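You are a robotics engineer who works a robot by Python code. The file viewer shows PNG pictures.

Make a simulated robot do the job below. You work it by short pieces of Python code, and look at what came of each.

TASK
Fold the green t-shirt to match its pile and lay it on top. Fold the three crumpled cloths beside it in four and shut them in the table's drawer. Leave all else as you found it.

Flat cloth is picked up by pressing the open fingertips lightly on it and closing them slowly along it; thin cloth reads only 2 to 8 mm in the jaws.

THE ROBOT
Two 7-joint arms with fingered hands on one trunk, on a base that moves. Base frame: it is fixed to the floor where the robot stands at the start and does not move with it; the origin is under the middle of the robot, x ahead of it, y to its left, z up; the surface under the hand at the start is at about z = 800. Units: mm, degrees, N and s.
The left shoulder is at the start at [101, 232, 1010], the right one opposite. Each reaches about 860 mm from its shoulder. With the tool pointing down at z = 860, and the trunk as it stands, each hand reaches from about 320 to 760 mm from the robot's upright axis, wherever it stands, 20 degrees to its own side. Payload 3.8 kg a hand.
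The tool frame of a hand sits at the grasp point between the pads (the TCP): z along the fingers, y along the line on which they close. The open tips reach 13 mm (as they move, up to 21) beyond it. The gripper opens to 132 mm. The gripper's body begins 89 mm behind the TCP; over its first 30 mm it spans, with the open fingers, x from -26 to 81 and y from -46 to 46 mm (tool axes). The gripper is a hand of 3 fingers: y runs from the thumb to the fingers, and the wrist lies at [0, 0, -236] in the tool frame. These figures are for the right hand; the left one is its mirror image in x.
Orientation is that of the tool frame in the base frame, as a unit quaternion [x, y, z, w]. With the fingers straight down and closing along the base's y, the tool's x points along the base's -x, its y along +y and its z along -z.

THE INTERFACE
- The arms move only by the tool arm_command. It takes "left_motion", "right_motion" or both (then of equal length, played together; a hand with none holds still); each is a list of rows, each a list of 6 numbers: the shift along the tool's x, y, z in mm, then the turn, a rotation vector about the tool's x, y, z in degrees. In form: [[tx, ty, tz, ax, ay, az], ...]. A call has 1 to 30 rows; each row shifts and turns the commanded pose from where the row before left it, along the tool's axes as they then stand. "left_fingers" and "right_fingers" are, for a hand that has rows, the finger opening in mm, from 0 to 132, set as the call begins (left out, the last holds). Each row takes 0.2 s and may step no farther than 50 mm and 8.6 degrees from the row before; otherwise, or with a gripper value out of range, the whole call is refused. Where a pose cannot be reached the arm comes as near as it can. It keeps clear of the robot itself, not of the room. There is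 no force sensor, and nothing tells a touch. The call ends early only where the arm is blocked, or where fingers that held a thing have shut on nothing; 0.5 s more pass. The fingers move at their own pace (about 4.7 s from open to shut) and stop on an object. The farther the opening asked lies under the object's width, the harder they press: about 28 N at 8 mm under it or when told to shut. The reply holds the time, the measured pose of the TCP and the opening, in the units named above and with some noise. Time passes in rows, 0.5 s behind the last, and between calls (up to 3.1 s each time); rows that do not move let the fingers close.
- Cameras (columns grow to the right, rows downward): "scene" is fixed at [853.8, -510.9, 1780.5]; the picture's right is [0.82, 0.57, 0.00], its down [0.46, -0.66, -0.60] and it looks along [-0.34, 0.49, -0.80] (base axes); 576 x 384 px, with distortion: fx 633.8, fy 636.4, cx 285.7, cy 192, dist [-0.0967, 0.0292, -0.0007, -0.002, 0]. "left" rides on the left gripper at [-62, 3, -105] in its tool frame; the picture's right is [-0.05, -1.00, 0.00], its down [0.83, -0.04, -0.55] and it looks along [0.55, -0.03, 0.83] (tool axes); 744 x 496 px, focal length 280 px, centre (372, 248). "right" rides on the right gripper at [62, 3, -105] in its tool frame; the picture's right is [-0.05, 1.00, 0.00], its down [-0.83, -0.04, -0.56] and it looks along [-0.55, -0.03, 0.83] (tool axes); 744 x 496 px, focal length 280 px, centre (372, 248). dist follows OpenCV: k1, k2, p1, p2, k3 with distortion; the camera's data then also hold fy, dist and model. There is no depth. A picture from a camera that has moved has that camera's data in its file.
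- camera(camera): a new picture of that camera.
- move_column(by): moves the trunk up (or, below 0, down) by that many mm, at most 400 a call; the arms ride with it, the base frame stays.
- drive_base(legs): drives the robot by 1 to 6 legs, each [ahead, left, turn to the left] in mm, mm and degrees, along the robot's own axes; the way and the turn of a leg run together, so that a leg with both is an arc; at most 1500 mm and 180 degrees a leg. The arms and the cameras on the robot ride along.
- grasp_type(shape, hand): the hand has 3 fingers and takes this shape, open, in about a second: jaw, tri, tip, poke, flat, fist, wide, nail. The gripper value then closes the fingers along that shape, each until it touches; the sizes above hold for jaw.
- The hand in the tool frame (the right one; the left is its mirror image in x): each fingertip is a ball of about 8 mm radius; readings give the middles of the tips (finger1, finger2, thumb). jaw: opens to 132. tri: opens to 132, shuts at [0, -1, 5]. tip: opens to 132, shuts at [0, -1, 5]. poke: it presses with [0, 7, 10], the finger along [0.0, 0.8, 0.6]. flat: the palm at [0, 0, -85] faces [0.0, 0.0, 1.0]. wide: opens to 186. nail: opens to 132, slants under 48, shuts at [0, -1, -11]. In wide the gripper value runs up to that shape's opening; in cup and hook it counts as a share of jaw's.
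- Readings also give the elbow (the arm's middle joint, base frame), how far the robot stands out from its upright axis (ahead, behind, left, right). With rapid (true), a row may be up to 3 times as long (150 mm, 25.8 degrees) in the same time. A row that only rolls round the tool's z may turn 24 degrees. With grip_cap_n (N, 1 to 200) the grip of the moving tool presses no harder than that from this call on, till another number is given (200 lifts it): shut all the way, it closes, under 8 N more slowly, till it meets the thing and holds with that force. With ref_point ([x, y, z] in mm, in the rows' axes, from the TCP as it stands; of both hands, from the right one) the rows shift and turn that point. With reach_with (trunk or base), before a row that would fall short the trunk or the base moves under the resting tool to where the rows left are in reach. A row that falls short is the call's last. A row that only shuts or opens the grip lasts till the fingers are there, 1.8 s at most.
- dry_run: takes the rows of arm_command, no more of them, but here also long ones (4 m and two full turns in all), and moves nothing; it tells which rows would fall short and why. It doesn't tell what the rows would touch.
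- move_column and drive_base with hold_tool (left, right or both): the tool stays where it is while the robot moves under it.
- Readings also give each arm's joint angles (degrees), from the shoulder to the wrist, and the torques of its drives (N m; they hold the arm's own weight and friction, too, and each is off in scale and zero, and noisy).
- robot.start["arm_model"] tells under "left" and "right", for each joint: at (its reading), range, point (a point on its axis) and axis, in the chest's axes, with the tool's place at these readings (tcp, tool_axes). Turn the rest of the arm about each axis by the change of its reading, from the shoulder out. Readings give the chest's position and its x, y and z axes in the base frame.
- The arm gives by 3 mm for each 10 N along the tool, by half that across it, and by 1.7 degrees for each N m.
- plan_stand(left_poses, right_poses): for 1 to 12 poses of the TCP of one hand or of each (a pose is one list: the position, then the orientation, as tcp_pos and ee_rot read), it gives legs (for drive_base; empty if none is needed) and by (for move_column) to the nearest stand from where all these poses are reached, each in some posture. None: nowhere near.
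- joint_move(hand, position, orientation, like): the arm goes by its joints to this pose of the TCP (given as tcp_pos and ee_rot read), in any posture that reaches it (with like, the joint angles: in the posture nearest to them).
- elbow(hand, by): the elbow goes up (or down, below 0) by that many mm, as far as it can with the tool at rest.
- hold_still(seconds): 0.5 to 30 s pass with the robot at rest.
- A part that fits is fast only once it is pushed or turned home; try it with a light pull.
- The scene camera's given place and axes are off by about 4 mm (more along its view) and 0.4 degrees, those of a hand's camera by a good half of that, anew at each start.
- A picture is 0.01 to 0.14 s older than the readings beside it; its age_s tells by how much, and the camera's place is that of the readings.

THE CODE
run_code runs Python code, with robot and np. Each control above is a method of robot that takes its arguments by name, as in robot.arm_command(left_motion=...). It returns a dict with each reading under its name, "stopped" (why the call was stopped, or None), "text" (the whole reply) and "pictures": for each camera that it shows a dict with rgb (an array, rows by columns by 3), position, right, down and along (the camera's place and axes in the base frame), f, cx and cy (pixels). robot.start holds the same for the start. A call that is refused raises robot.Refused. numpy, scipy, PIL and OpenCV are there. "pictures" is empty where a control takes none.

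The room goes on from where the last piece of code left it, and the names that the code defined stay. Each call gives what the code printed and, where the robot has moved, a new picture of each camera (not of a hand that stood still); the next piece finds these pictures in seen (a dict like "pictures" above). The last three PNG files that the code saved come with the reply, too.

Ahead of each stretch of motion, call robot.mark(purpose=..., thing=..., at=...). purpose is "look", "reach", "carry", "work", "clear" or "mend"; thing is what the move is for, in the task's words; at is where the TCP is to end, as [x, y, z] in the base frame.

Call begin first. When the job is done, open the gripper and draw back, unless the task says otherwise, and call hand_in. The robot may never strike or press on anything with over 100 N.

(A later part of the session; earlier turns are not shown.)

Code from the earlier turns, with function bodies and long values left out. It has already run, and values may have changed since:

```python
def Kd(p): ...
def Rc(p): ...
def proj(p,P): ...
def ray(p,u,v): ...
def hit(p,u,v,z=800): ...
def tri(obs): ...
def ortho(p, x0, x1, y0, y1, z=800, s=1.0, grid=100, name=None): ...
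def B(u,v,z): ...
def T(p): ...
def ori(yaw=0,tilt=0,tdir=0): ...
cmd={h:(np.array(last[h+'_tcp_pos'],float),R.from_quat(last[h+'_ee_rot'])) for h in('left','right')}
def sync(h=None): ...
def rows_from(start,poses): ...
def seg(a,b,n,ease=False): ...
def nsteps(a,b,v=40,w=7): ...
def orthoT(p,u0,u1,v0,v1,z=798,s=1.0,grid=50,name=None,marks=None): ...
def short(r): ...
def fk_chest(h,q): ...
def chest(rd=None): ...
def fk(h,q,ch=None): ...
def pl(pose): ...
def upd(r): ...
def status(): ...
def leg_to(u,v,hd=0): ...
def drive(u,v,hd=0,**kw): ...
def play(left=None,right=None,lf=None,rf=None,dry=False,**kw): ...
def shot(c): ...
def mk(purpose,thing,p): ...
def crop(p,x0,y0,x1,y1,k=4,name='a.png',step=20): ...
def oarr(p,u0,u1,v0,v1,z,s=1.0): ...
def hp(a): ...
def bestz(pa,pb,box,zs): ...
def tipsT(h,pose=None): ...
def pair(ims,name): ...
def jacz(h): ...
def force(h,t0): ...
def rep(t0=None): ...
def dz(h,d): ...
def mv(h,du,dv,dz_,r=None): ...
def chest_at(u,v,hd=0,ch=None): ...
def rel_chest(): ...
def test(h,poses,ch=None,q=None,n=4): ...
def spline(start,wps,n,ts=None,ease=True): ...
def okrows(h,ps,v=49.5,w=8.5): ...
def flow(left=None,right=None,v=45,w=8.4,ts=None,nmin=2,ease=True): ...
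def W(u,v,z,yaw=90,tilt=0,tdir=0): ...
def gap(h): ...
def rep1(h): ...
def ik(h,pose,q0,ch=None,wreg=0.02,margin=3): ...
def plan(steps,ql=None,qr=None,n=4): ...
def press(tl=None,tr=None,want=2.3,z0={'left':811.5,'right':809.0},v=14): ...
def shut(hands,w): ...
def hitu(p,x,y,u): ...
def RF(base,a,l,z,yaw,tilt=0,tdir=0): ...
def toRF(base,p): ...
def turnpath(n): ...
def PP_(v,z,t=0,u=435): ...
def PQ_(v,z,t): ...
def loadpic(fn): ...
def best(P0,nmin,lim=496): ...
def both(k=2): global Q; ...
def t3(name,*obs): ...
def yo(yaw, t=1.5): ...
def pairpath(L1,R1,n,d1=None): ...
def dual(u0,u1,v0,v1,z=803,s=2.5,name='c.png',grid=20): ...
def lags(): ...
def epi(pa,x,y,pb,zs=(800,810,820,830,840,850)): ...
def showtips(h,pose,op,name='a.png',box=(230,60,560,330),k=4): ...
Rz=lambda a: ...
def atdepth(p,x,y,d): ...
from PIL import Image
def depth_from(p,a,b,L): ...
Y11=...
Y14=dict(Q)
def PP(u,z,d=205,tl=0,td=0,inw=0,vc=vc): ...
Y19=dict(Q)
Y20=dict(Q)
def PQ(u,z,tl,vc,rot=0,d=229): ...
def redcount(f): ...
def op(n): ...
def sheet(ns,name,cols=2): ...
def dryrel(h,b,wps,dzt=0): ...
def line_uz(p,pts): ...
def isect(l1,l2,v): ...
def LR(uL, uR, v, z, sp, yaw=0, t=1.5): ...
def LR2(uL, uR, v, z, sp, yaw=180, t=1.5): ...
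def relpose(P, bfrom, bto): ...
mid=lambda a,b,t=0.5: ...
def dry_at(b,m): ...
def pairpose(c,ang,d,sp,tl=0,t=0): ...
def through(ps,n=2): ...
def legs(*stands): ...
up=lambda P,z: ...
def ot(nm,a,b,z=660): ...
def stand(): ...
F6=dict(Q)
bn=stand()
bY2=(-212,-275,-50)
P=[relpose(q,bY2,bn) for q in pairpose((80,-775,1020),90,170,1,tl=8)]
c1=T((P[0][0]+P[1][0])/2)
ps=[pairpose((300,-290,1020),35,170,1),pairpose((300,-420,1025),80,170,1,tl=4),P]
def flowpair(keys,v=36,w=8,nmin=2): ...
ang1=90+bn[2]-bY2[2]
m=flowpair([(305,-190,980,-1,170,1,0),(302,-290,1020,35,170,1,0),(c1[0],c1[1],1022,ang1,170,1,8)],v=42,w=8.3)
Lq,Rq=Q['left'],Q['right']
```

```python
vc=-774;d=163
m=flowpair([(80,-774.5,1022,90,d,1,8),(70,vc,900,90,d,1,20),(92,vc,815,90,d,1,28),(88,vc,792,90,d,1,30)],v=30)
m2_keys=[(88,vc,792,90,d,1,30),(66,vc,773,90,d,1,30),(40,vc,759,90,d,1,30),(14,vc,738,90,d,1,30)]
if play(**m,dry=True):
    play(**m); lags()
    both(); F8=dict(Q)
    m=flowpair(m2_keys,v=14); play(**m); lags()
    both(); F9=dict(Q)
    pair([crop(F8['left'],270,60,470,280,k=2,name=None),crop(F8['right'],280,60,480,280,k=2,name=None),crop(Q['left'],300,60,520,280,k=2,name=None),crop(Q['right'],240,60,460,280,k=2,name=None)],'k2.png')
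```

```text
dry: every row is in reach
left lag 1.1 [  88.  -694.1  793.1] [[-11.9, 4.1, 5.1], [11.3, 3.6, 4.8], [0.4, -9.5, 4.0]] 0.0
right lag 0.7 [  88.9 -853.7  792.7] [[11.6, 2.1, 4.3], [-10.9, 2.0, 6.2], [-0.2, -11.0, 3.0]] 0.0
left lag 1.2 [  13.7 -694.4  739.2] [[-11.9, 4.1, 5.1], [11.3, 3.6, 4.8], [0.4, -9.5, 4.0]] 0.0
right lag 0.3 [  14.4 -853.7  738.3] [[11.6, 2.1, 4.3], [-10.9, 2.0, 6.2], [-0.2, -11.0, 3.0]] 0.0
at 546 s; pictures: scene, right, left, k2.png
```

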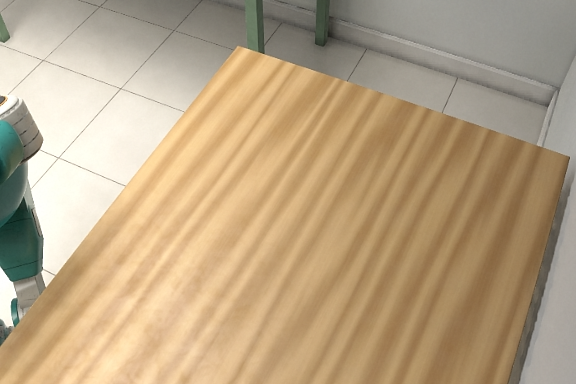

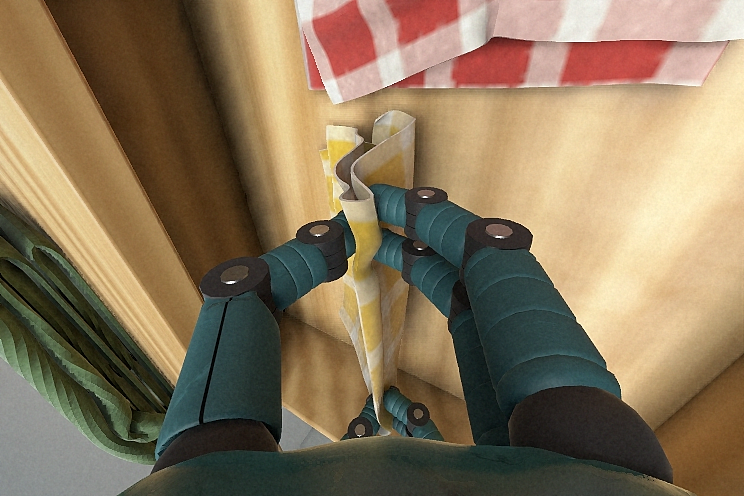

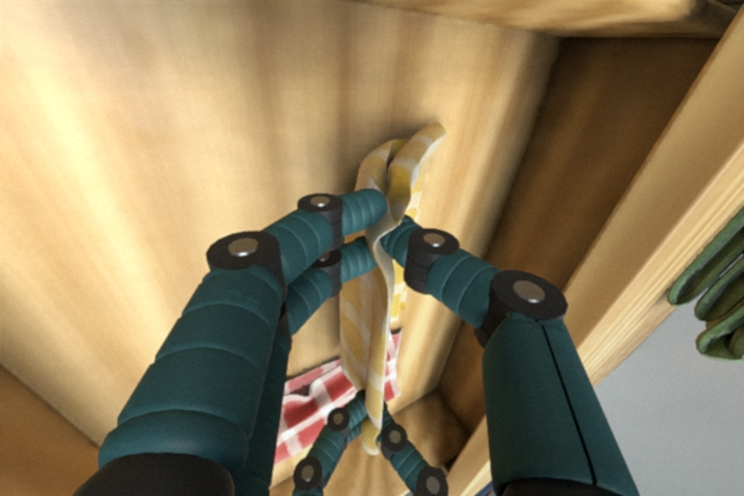

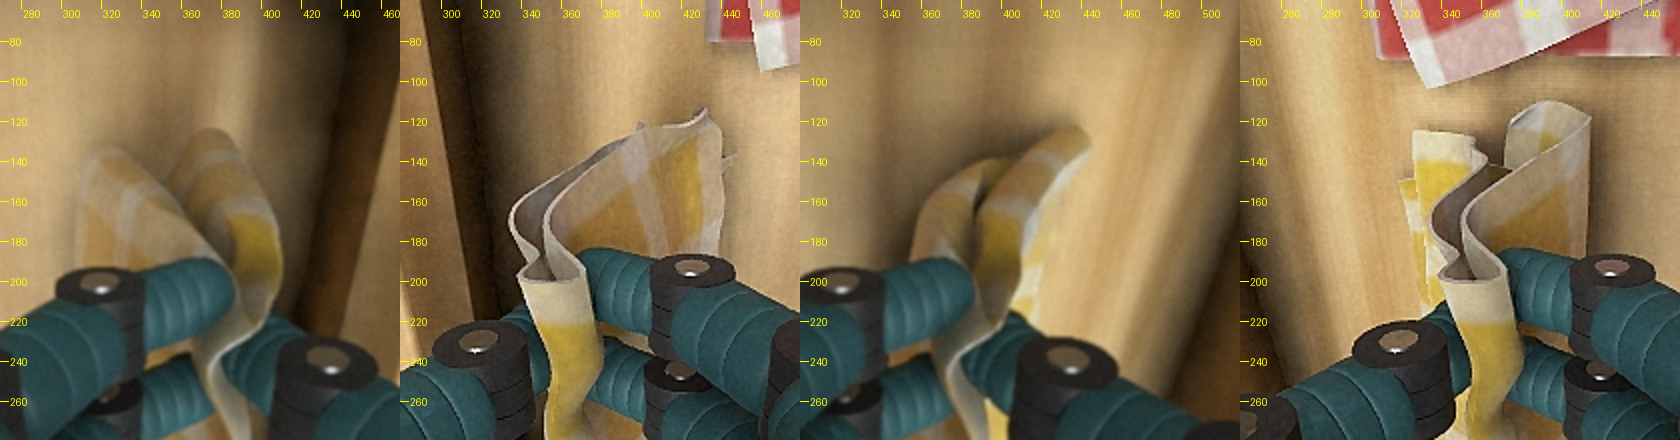

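```python
d=161
m=flowpair([(14,vc,738,90,163,1,30),(-16,vc,710,90,d,1,30),(-46,vc,682,90,d,1,30)],v=16)
if play(**m,dry=True):
    play(**m); lags()
    both(); F10=dict(Q)
    mk('clear','yellow cloth',B(-60,vc,800))
    play(left=[cmd['left']]*6,right=[cmd['right']]*6,lf=26,rf=26); lags()
    both(); F11=dict(Q)
    dual(-150,160,-920,-640,z=658,s=2.4,name='k1.png')
```

```text
dry: every row is in reach
left lag 1.1 [ -46.1 -694.8  683.1] [[-11.9, 4.1, 5.1], [11.3, 3.6, 4.8], [0.3, -9.6, 3.1]] 0.0
right lag -0.1 [ -45.7 -853.5  681.9] [[11.6, 2.1, 4.3], [-10.9, 2.0, 6.2], [-0.2, -11.0, 3.0]] 0.0
left lag 0.0 [ -46.6 -693.4  682. ] [[-12.5, 20.4, 5.4], [11.8, 21.1, 4.2], [0.0, -21.5, 3.5]] 26.4
right lag -0.2 [ -46.2 -854.3  681.8] [[11.9, 21.3, 5.0], [-11.7, 22.5, 5.1], [-0.9, -21.3, 4.1]] 26.5
at 550 s; pictures: scene, right, left, k1.png
```

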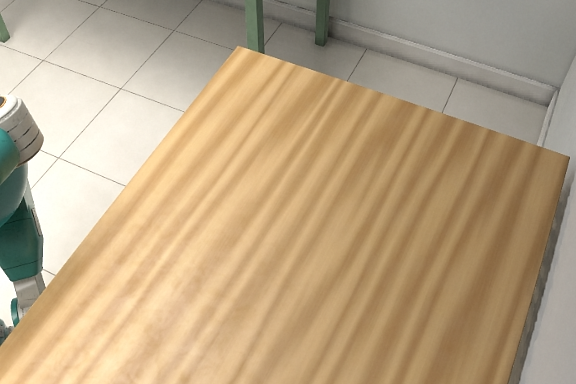

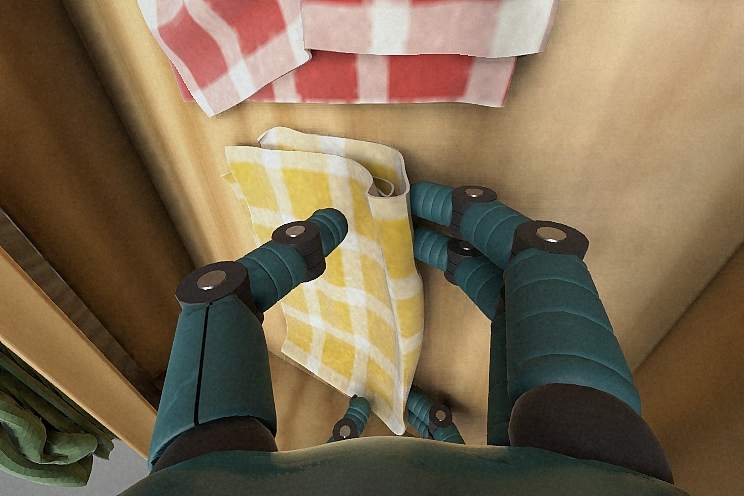

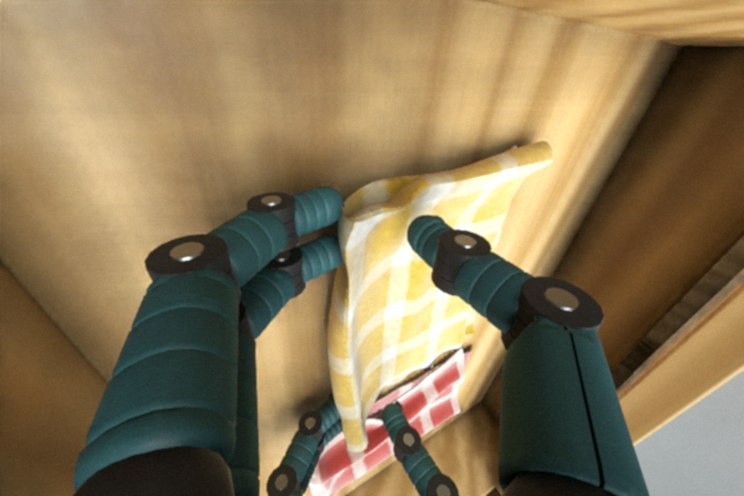

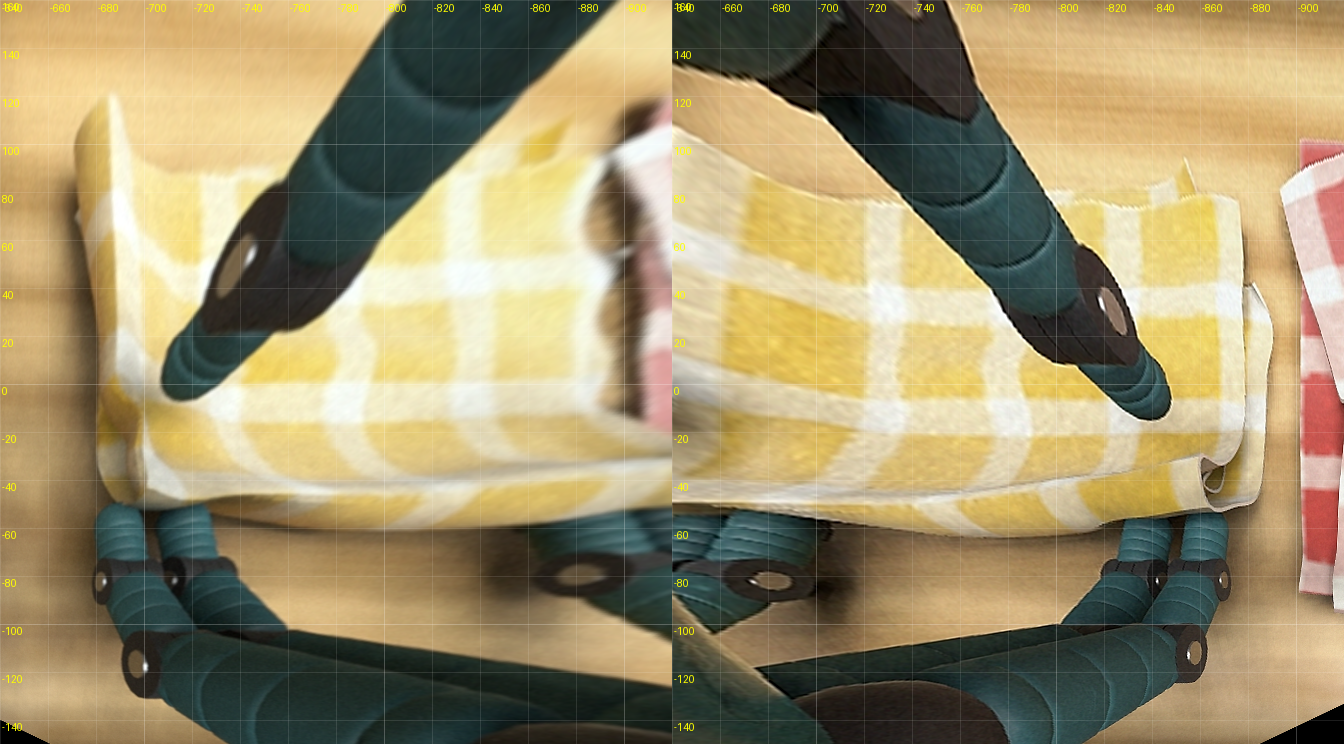

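```python
mk('work','yellow cloth',B(-86,vc,676))
m=flowpair([(-46,vc,682,90,d,1,30),(-64,vc,680,90,d,1,19),(-86,vc,676,90,d,1,9)],v=10,w=5)
if play(**m,dry=True):
    play(**m); lags()
    both(); F12=dict(Q)
    dual(-150,160,-920,-640,z=658,s=2.4,name='k1.png')
```

```text
dry: every row is in reach
left lag 0.5 [ -87.  -692.8  676.5] [[-12.5, 20.4, 5.4], [11.8, 21.1, 4.2], [0.0, -21.5, 3.5]] 26.4
right lag 0.6 [ -85.7 -854.5  676.6] [[11.9, 21.3, 5.0], [-12.4, 20.8, 4.5], [-0.9, -21.3, 4.1]] 26.5
at 552 s; pictures: scene, right, left, k1.png
```

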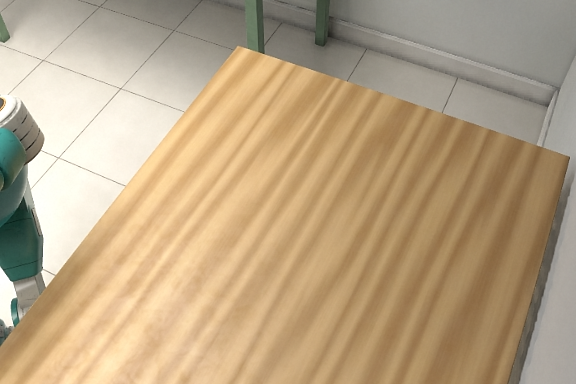

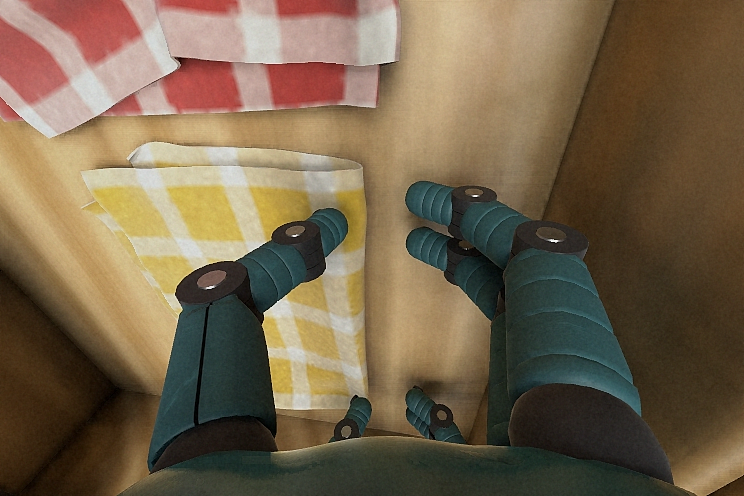

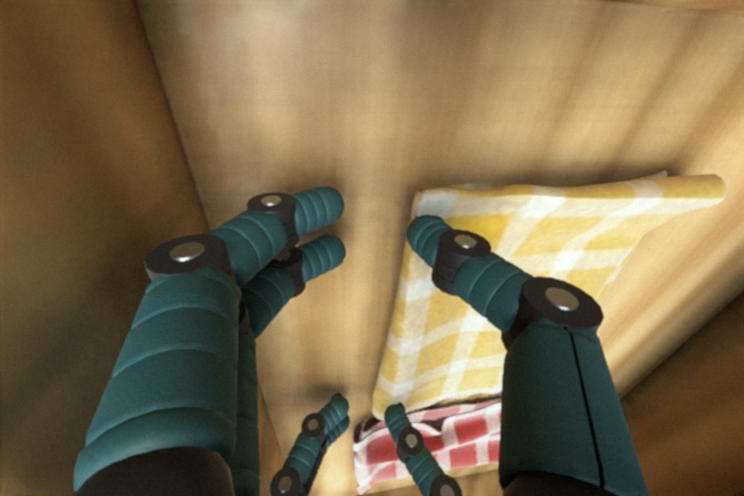

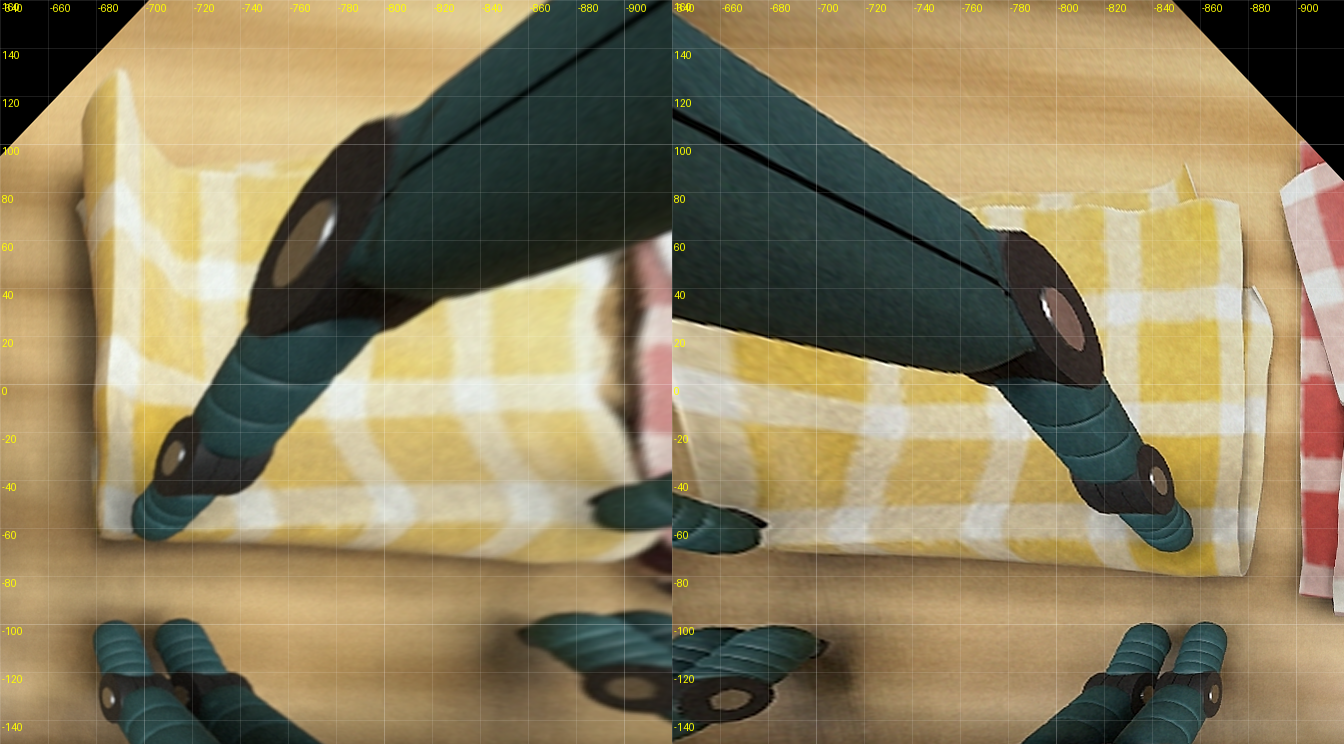

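```python
mk('clear','yellow cloth',B(-40,vc,830))
m=flowpair([(-86,vc,676,90,d,1,9),(-84,vc,715,90,d,1,8),(-55,vc-5,780,90,175,1,6),(-30,vc-10,830,90,215,1,5)],v=30)
if play(**m,dry=True):
    play(**m,lf=40,rf=40); lags()
    both(); F13=dict(Q)
    dual(-140,160,-930,-640,z=658,s=2.6,name='k1.png')
    pair([crop(Q['left'],270,110,510,290,k=4,name=None),crop(Q['right'],240,110,480,290,k=4,name=None)],'k2.png')
```

```text
dry: every row is in reach
left lag 0.1 [ -30.1 -676.2  830.1] [[-12.0, 27.8, 4.8], [12.1, 27.6, 4.3], [-0.7, -29.4, 4.0]] 39.4
right lag 0.5 [ -29.3 -890.9  830.5] [[12.0, 28.8, 5.3], [-12.7, 28.5, 5.7], [0.1, -29.0, 4.4]] 39.8
at 554 s; pictures: scene, right, left, k1.png, k2.png
```

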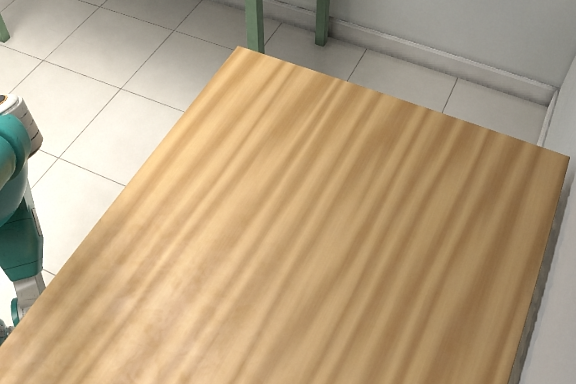

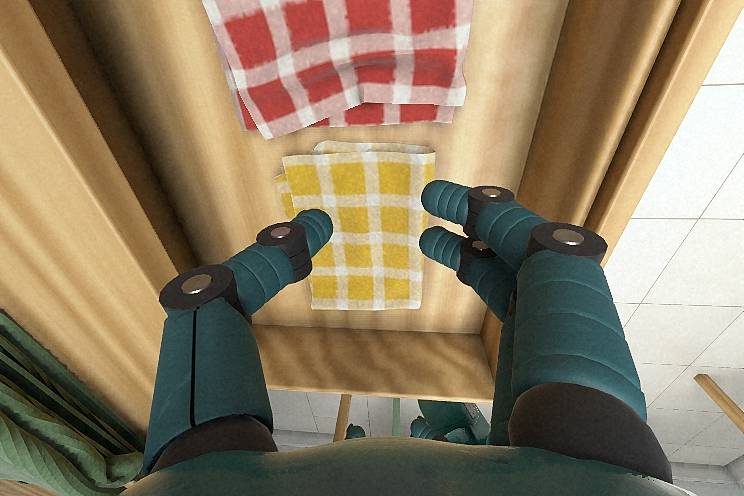

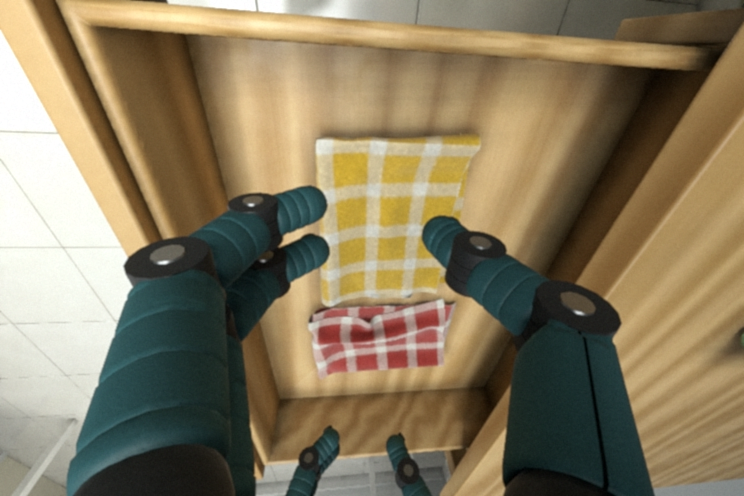

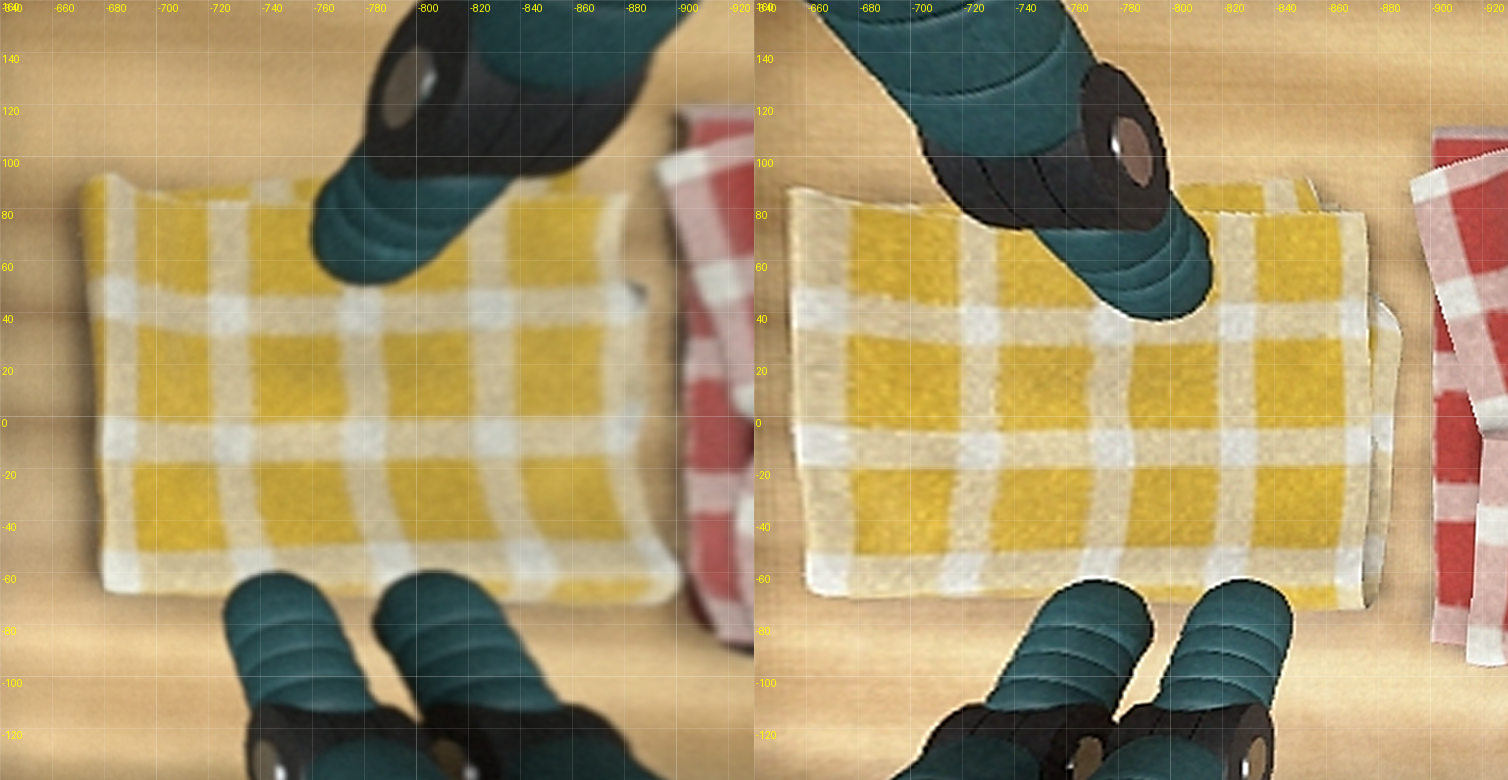

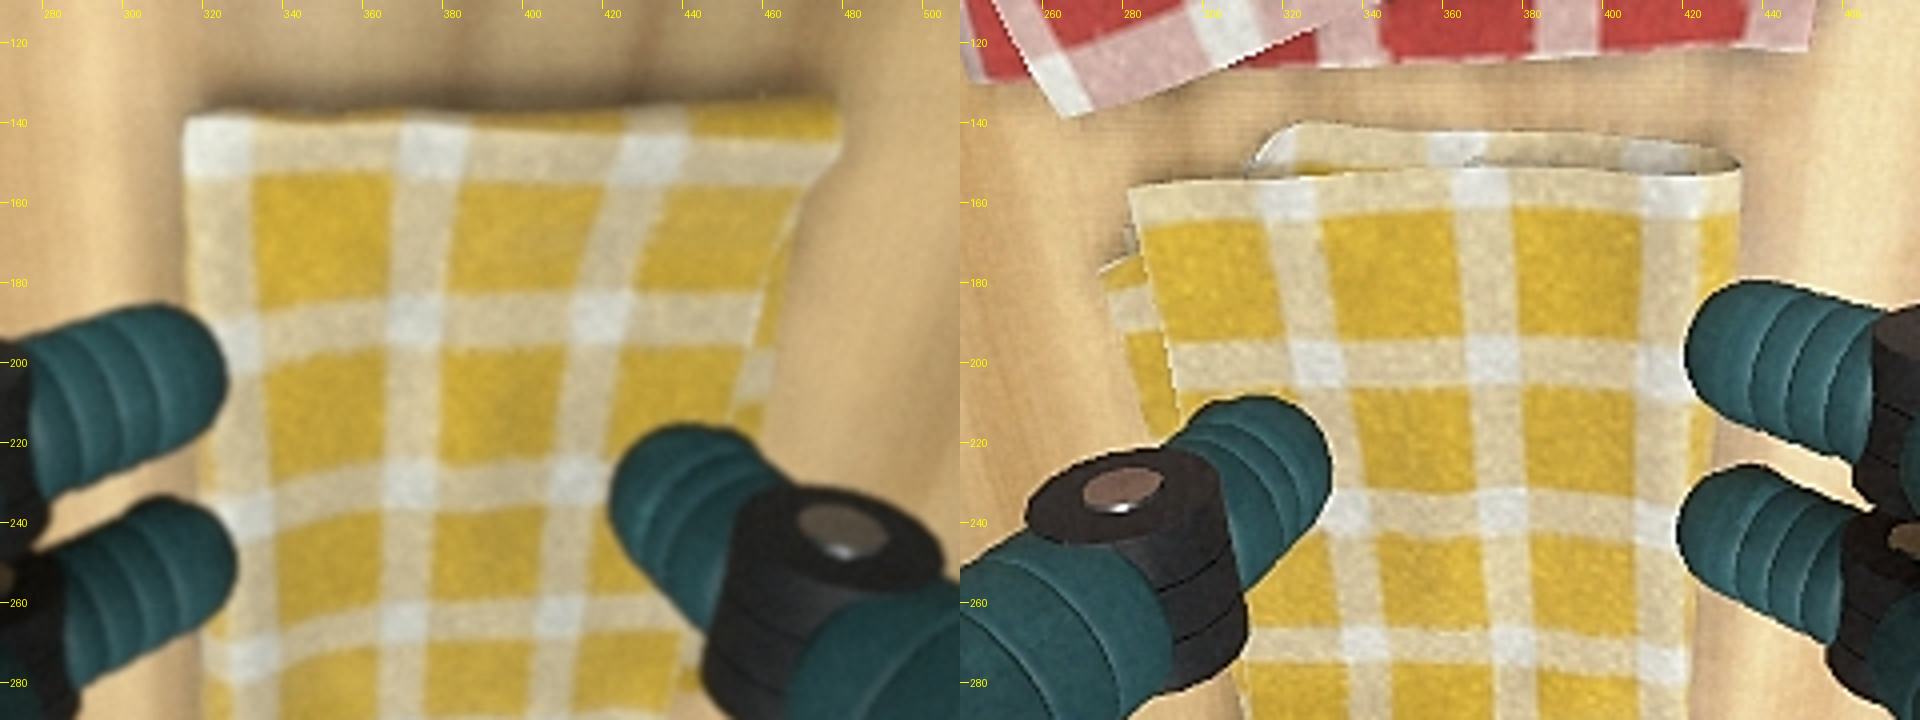

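```python
cands={'Y11':Y11['right'],'Y14':Y14['right'],'278':loadpic('pics/278_right.png'),'282':loadpic('pics/282_left.png'),'295':loadpic('pics/295_left.png'),'F6':F6['left'],'Y20':Y20['right'],'Y19':Y19['right']}
for k,p in cands.items(): print(k,np.round(T(p['position'])))
a=crop(Y11['right'],430,0,744,150,k=5,name='k1.png',step=20)
pair([crop(cands['295'],0,240,160,440,k=5,name=None),crop(cands['F6'],0,340,160,496,k=5,name=None)],'k2.png')
pair([crop(cands['Y20'],370,290,520,450,k=5,name=None),crop(cands['278'],590,240,744,480,k=4,name=None)],'k3.png')
```

```text
Y11 [ 388. -335. 1024.]
Y14 [ 362. -389. 1052.]
278 [ 206. -144. 1279.]
282 [ 613. -372. 1278.]
295 [ 604. -822.  970.]
F6 [ 453. -190. 1084.]
Y20 [  88. -391. 1317.]
Y19 [ 231. -379. 1310.]
at 554 s; pictures: k1.png, k2.png, k3.png
```

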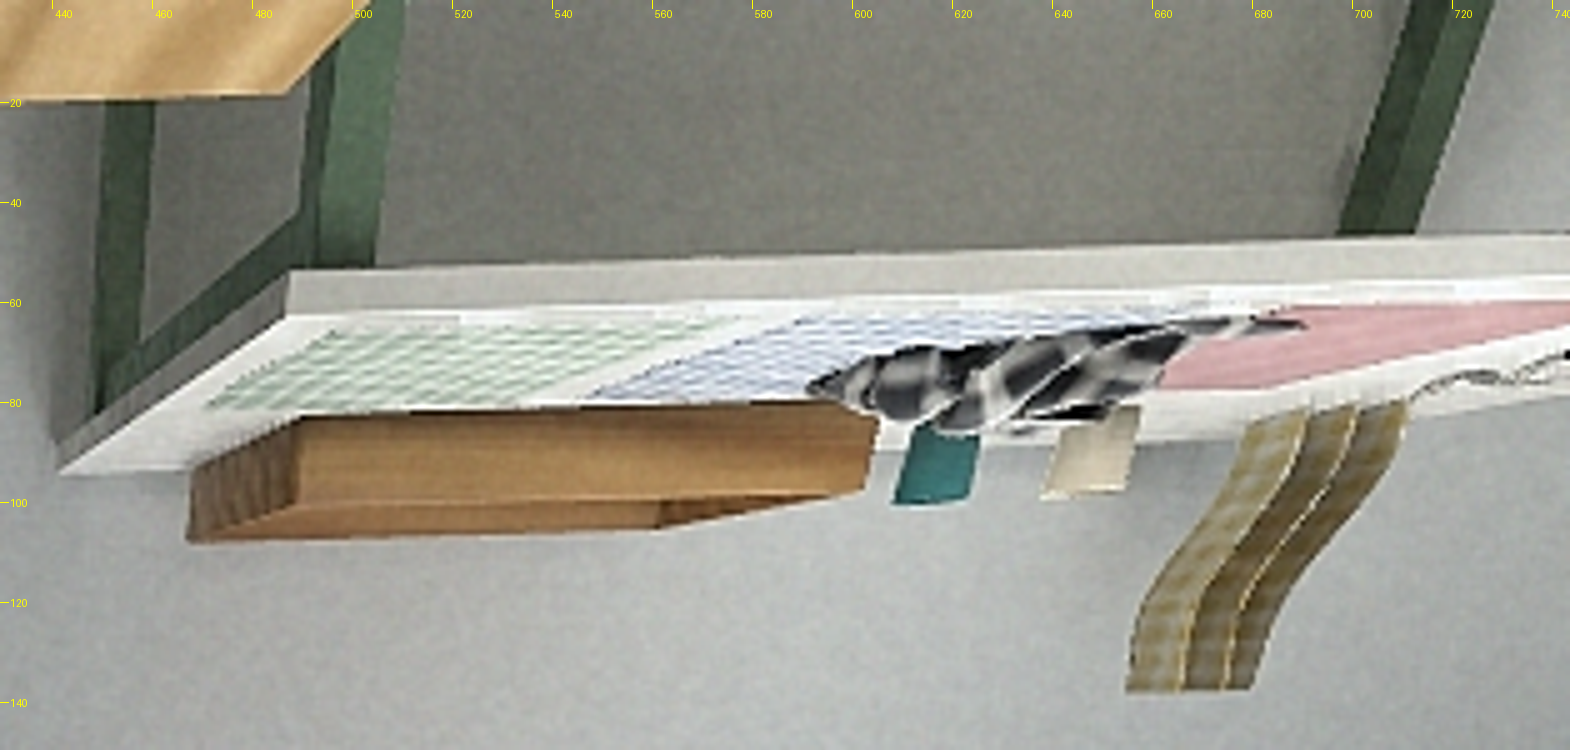

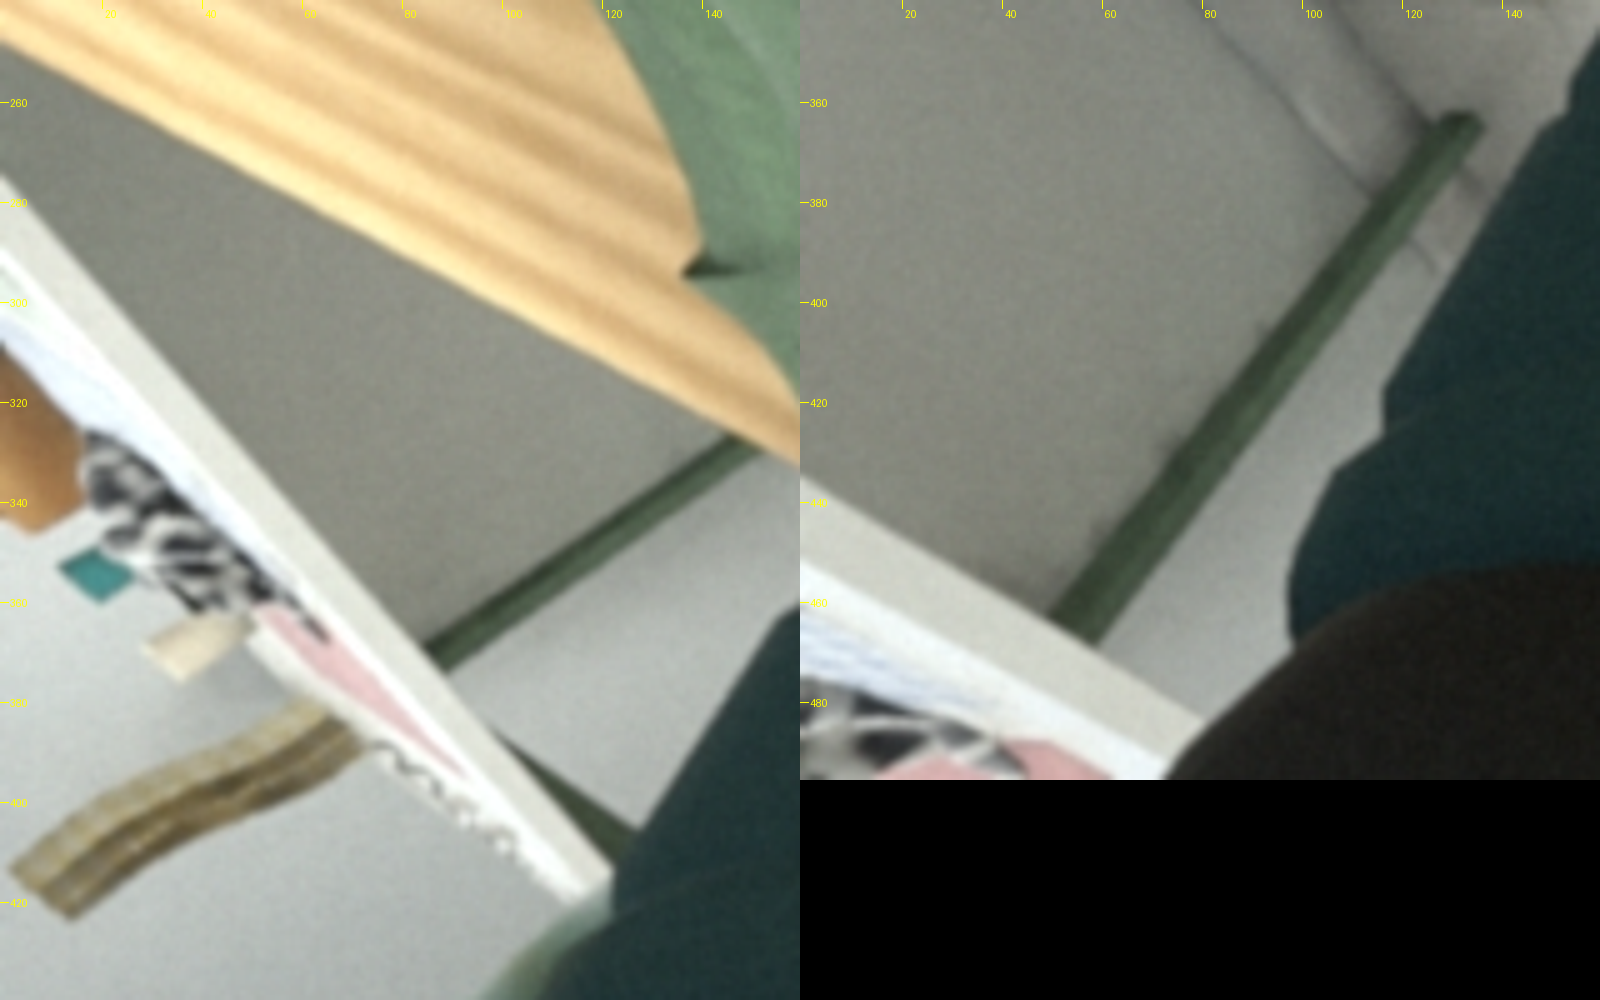

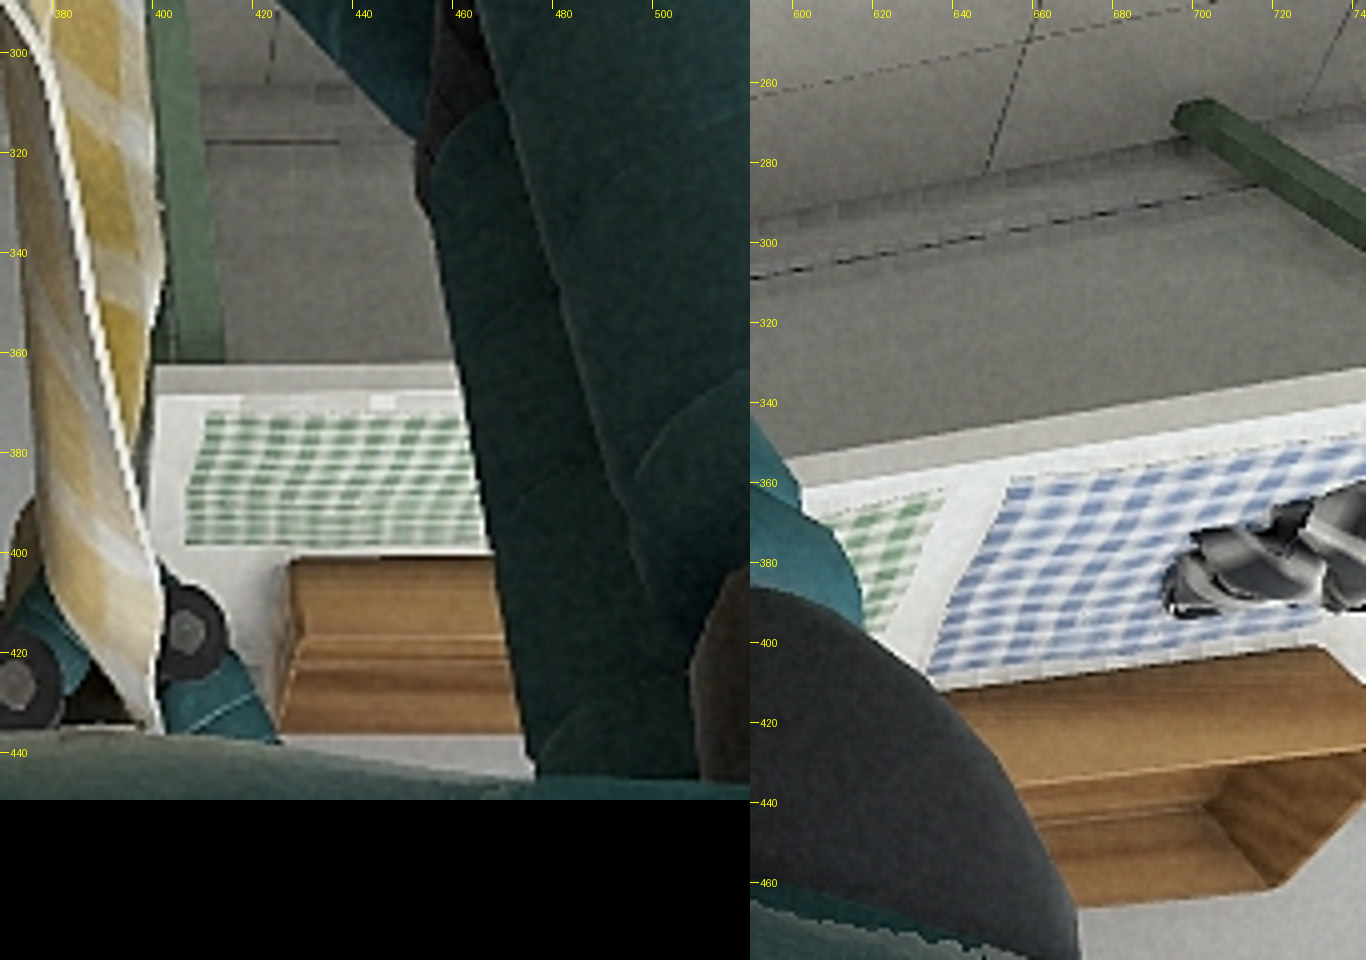

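```python
A=cands['Y11']
c=t3('table corner',(A,487,63),(cands['Y20'],400,368.5))
t3('crate corner',(A,490,83),(cands['Y20'],428,401.5))
t3('blue mat corner',(A,590,63),(cands['278'],654,359))
t3('dark tip',(A,591,77),(cands['278'],693,386))
t3('cup teal top',(A,616,100),(cands['295'],16,356))
z=c[2]
for nm,x,y in (('dark right tip',690,65),('dark mid',630,75),('edge',740,55),('edge',520,62),('far corner',441,94)):
    print(nm,np.round(T(hit(A,x,y,z))))
print('leg',np.round(T(hit(cands['278'],702,266,0))),np.round(T(hit(cands['F6'],131,363,0))))
p=shot('scene'); print(np.round(T(hit(p,321,44,0))))
```

```text
table corner [ 27.9 706.  817. ] [[0.5, -0.6], [-0.3, 0.4]]
crate corner [-109.5 1044.   823.9] [[0.4, -0.5], [-0.3, 0.5]]
blue mat corner [-295.6  703.1  833.2] [[1.5, -0.4], [-1.4, 0.9]]
dark tip [-403.3  841.3  851.4] [[2.3, -0.6], [-2.5, 1.4]]
cup teal top [-972.2 1466.5  871.9] [[-0.7, -2.1], [-1.8, 2.1]]
dark right tip [-820.  931.  817.]
dark mid [-726. 1089.  817.]
edge [-850.  799.  817.]
edge [-82. 725. 817.]
far corner [  28. 1384.  817.]
leg [-1304.  1375.     0.] [-1299.  1386.     0.]
[ -23. 1330.    0.]
at 554 s; pictures: none, as the robot has not moved
```

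```python
mk('look','third crumpled cloth',B(-560,880,1060))
upd(robot.move_column(by=130)); sync()
bn=stand(); bD=(-560,370,90)
Lp,Rp=pairpose((-560,870,1060),180,300,0,tl=5)
L1,R1=relpose(Lp,bD,bn),relpose(Rp,bD,bn)
print(np.round(T(L1[0])),np.round(T(R1[0])))
m=flow([L1],[R1],v=45); print(len(m['left']))
if play(**m,dry=True):
    play(**m,lf=30,rf=30)
    lg=legs((-480,60,30),bD); print(np.round(lg))
    r=upd(robot.drive_base(legs=lg)); sync(); print(r['stopped'])
    status(); both(); G0=dict(Q)
    Image.fromarray(Q['left']['rgb']).resize((1488,992),Image.BICUBIC).save('k1.png')
    Image.fromarray(Q['right']['rgb']).resize((1488,992),Image.BICUBIC).save('k2.png')
```

```text
[ 225. -560. 1060.] [  -5. -753. 1060.]
9
dry: every row is in reach
[[-351.  305.   80.]
 [ 239.  235.   60.]]
None
t 565.2 base uv [-574.3  366.2] hd 91.0 chest [-572.  391. 1129.] travel [-426.0, 56.0]
left tcpT [-734.5  864.2 1060.7] cmd [-734.5  864.2 1060.7] w 28.6 q [122.  65. -78. 100. -73.  93.  63.]
right tcpT [-434.9  870.5 1061.7] cmd [-434.9  870.5 1061.7] w 29.1 q [113.  61. -63.  99. -80. 102.  65.]
at 565 s; pictures: scene, right, left, k1.png, k2.png
```

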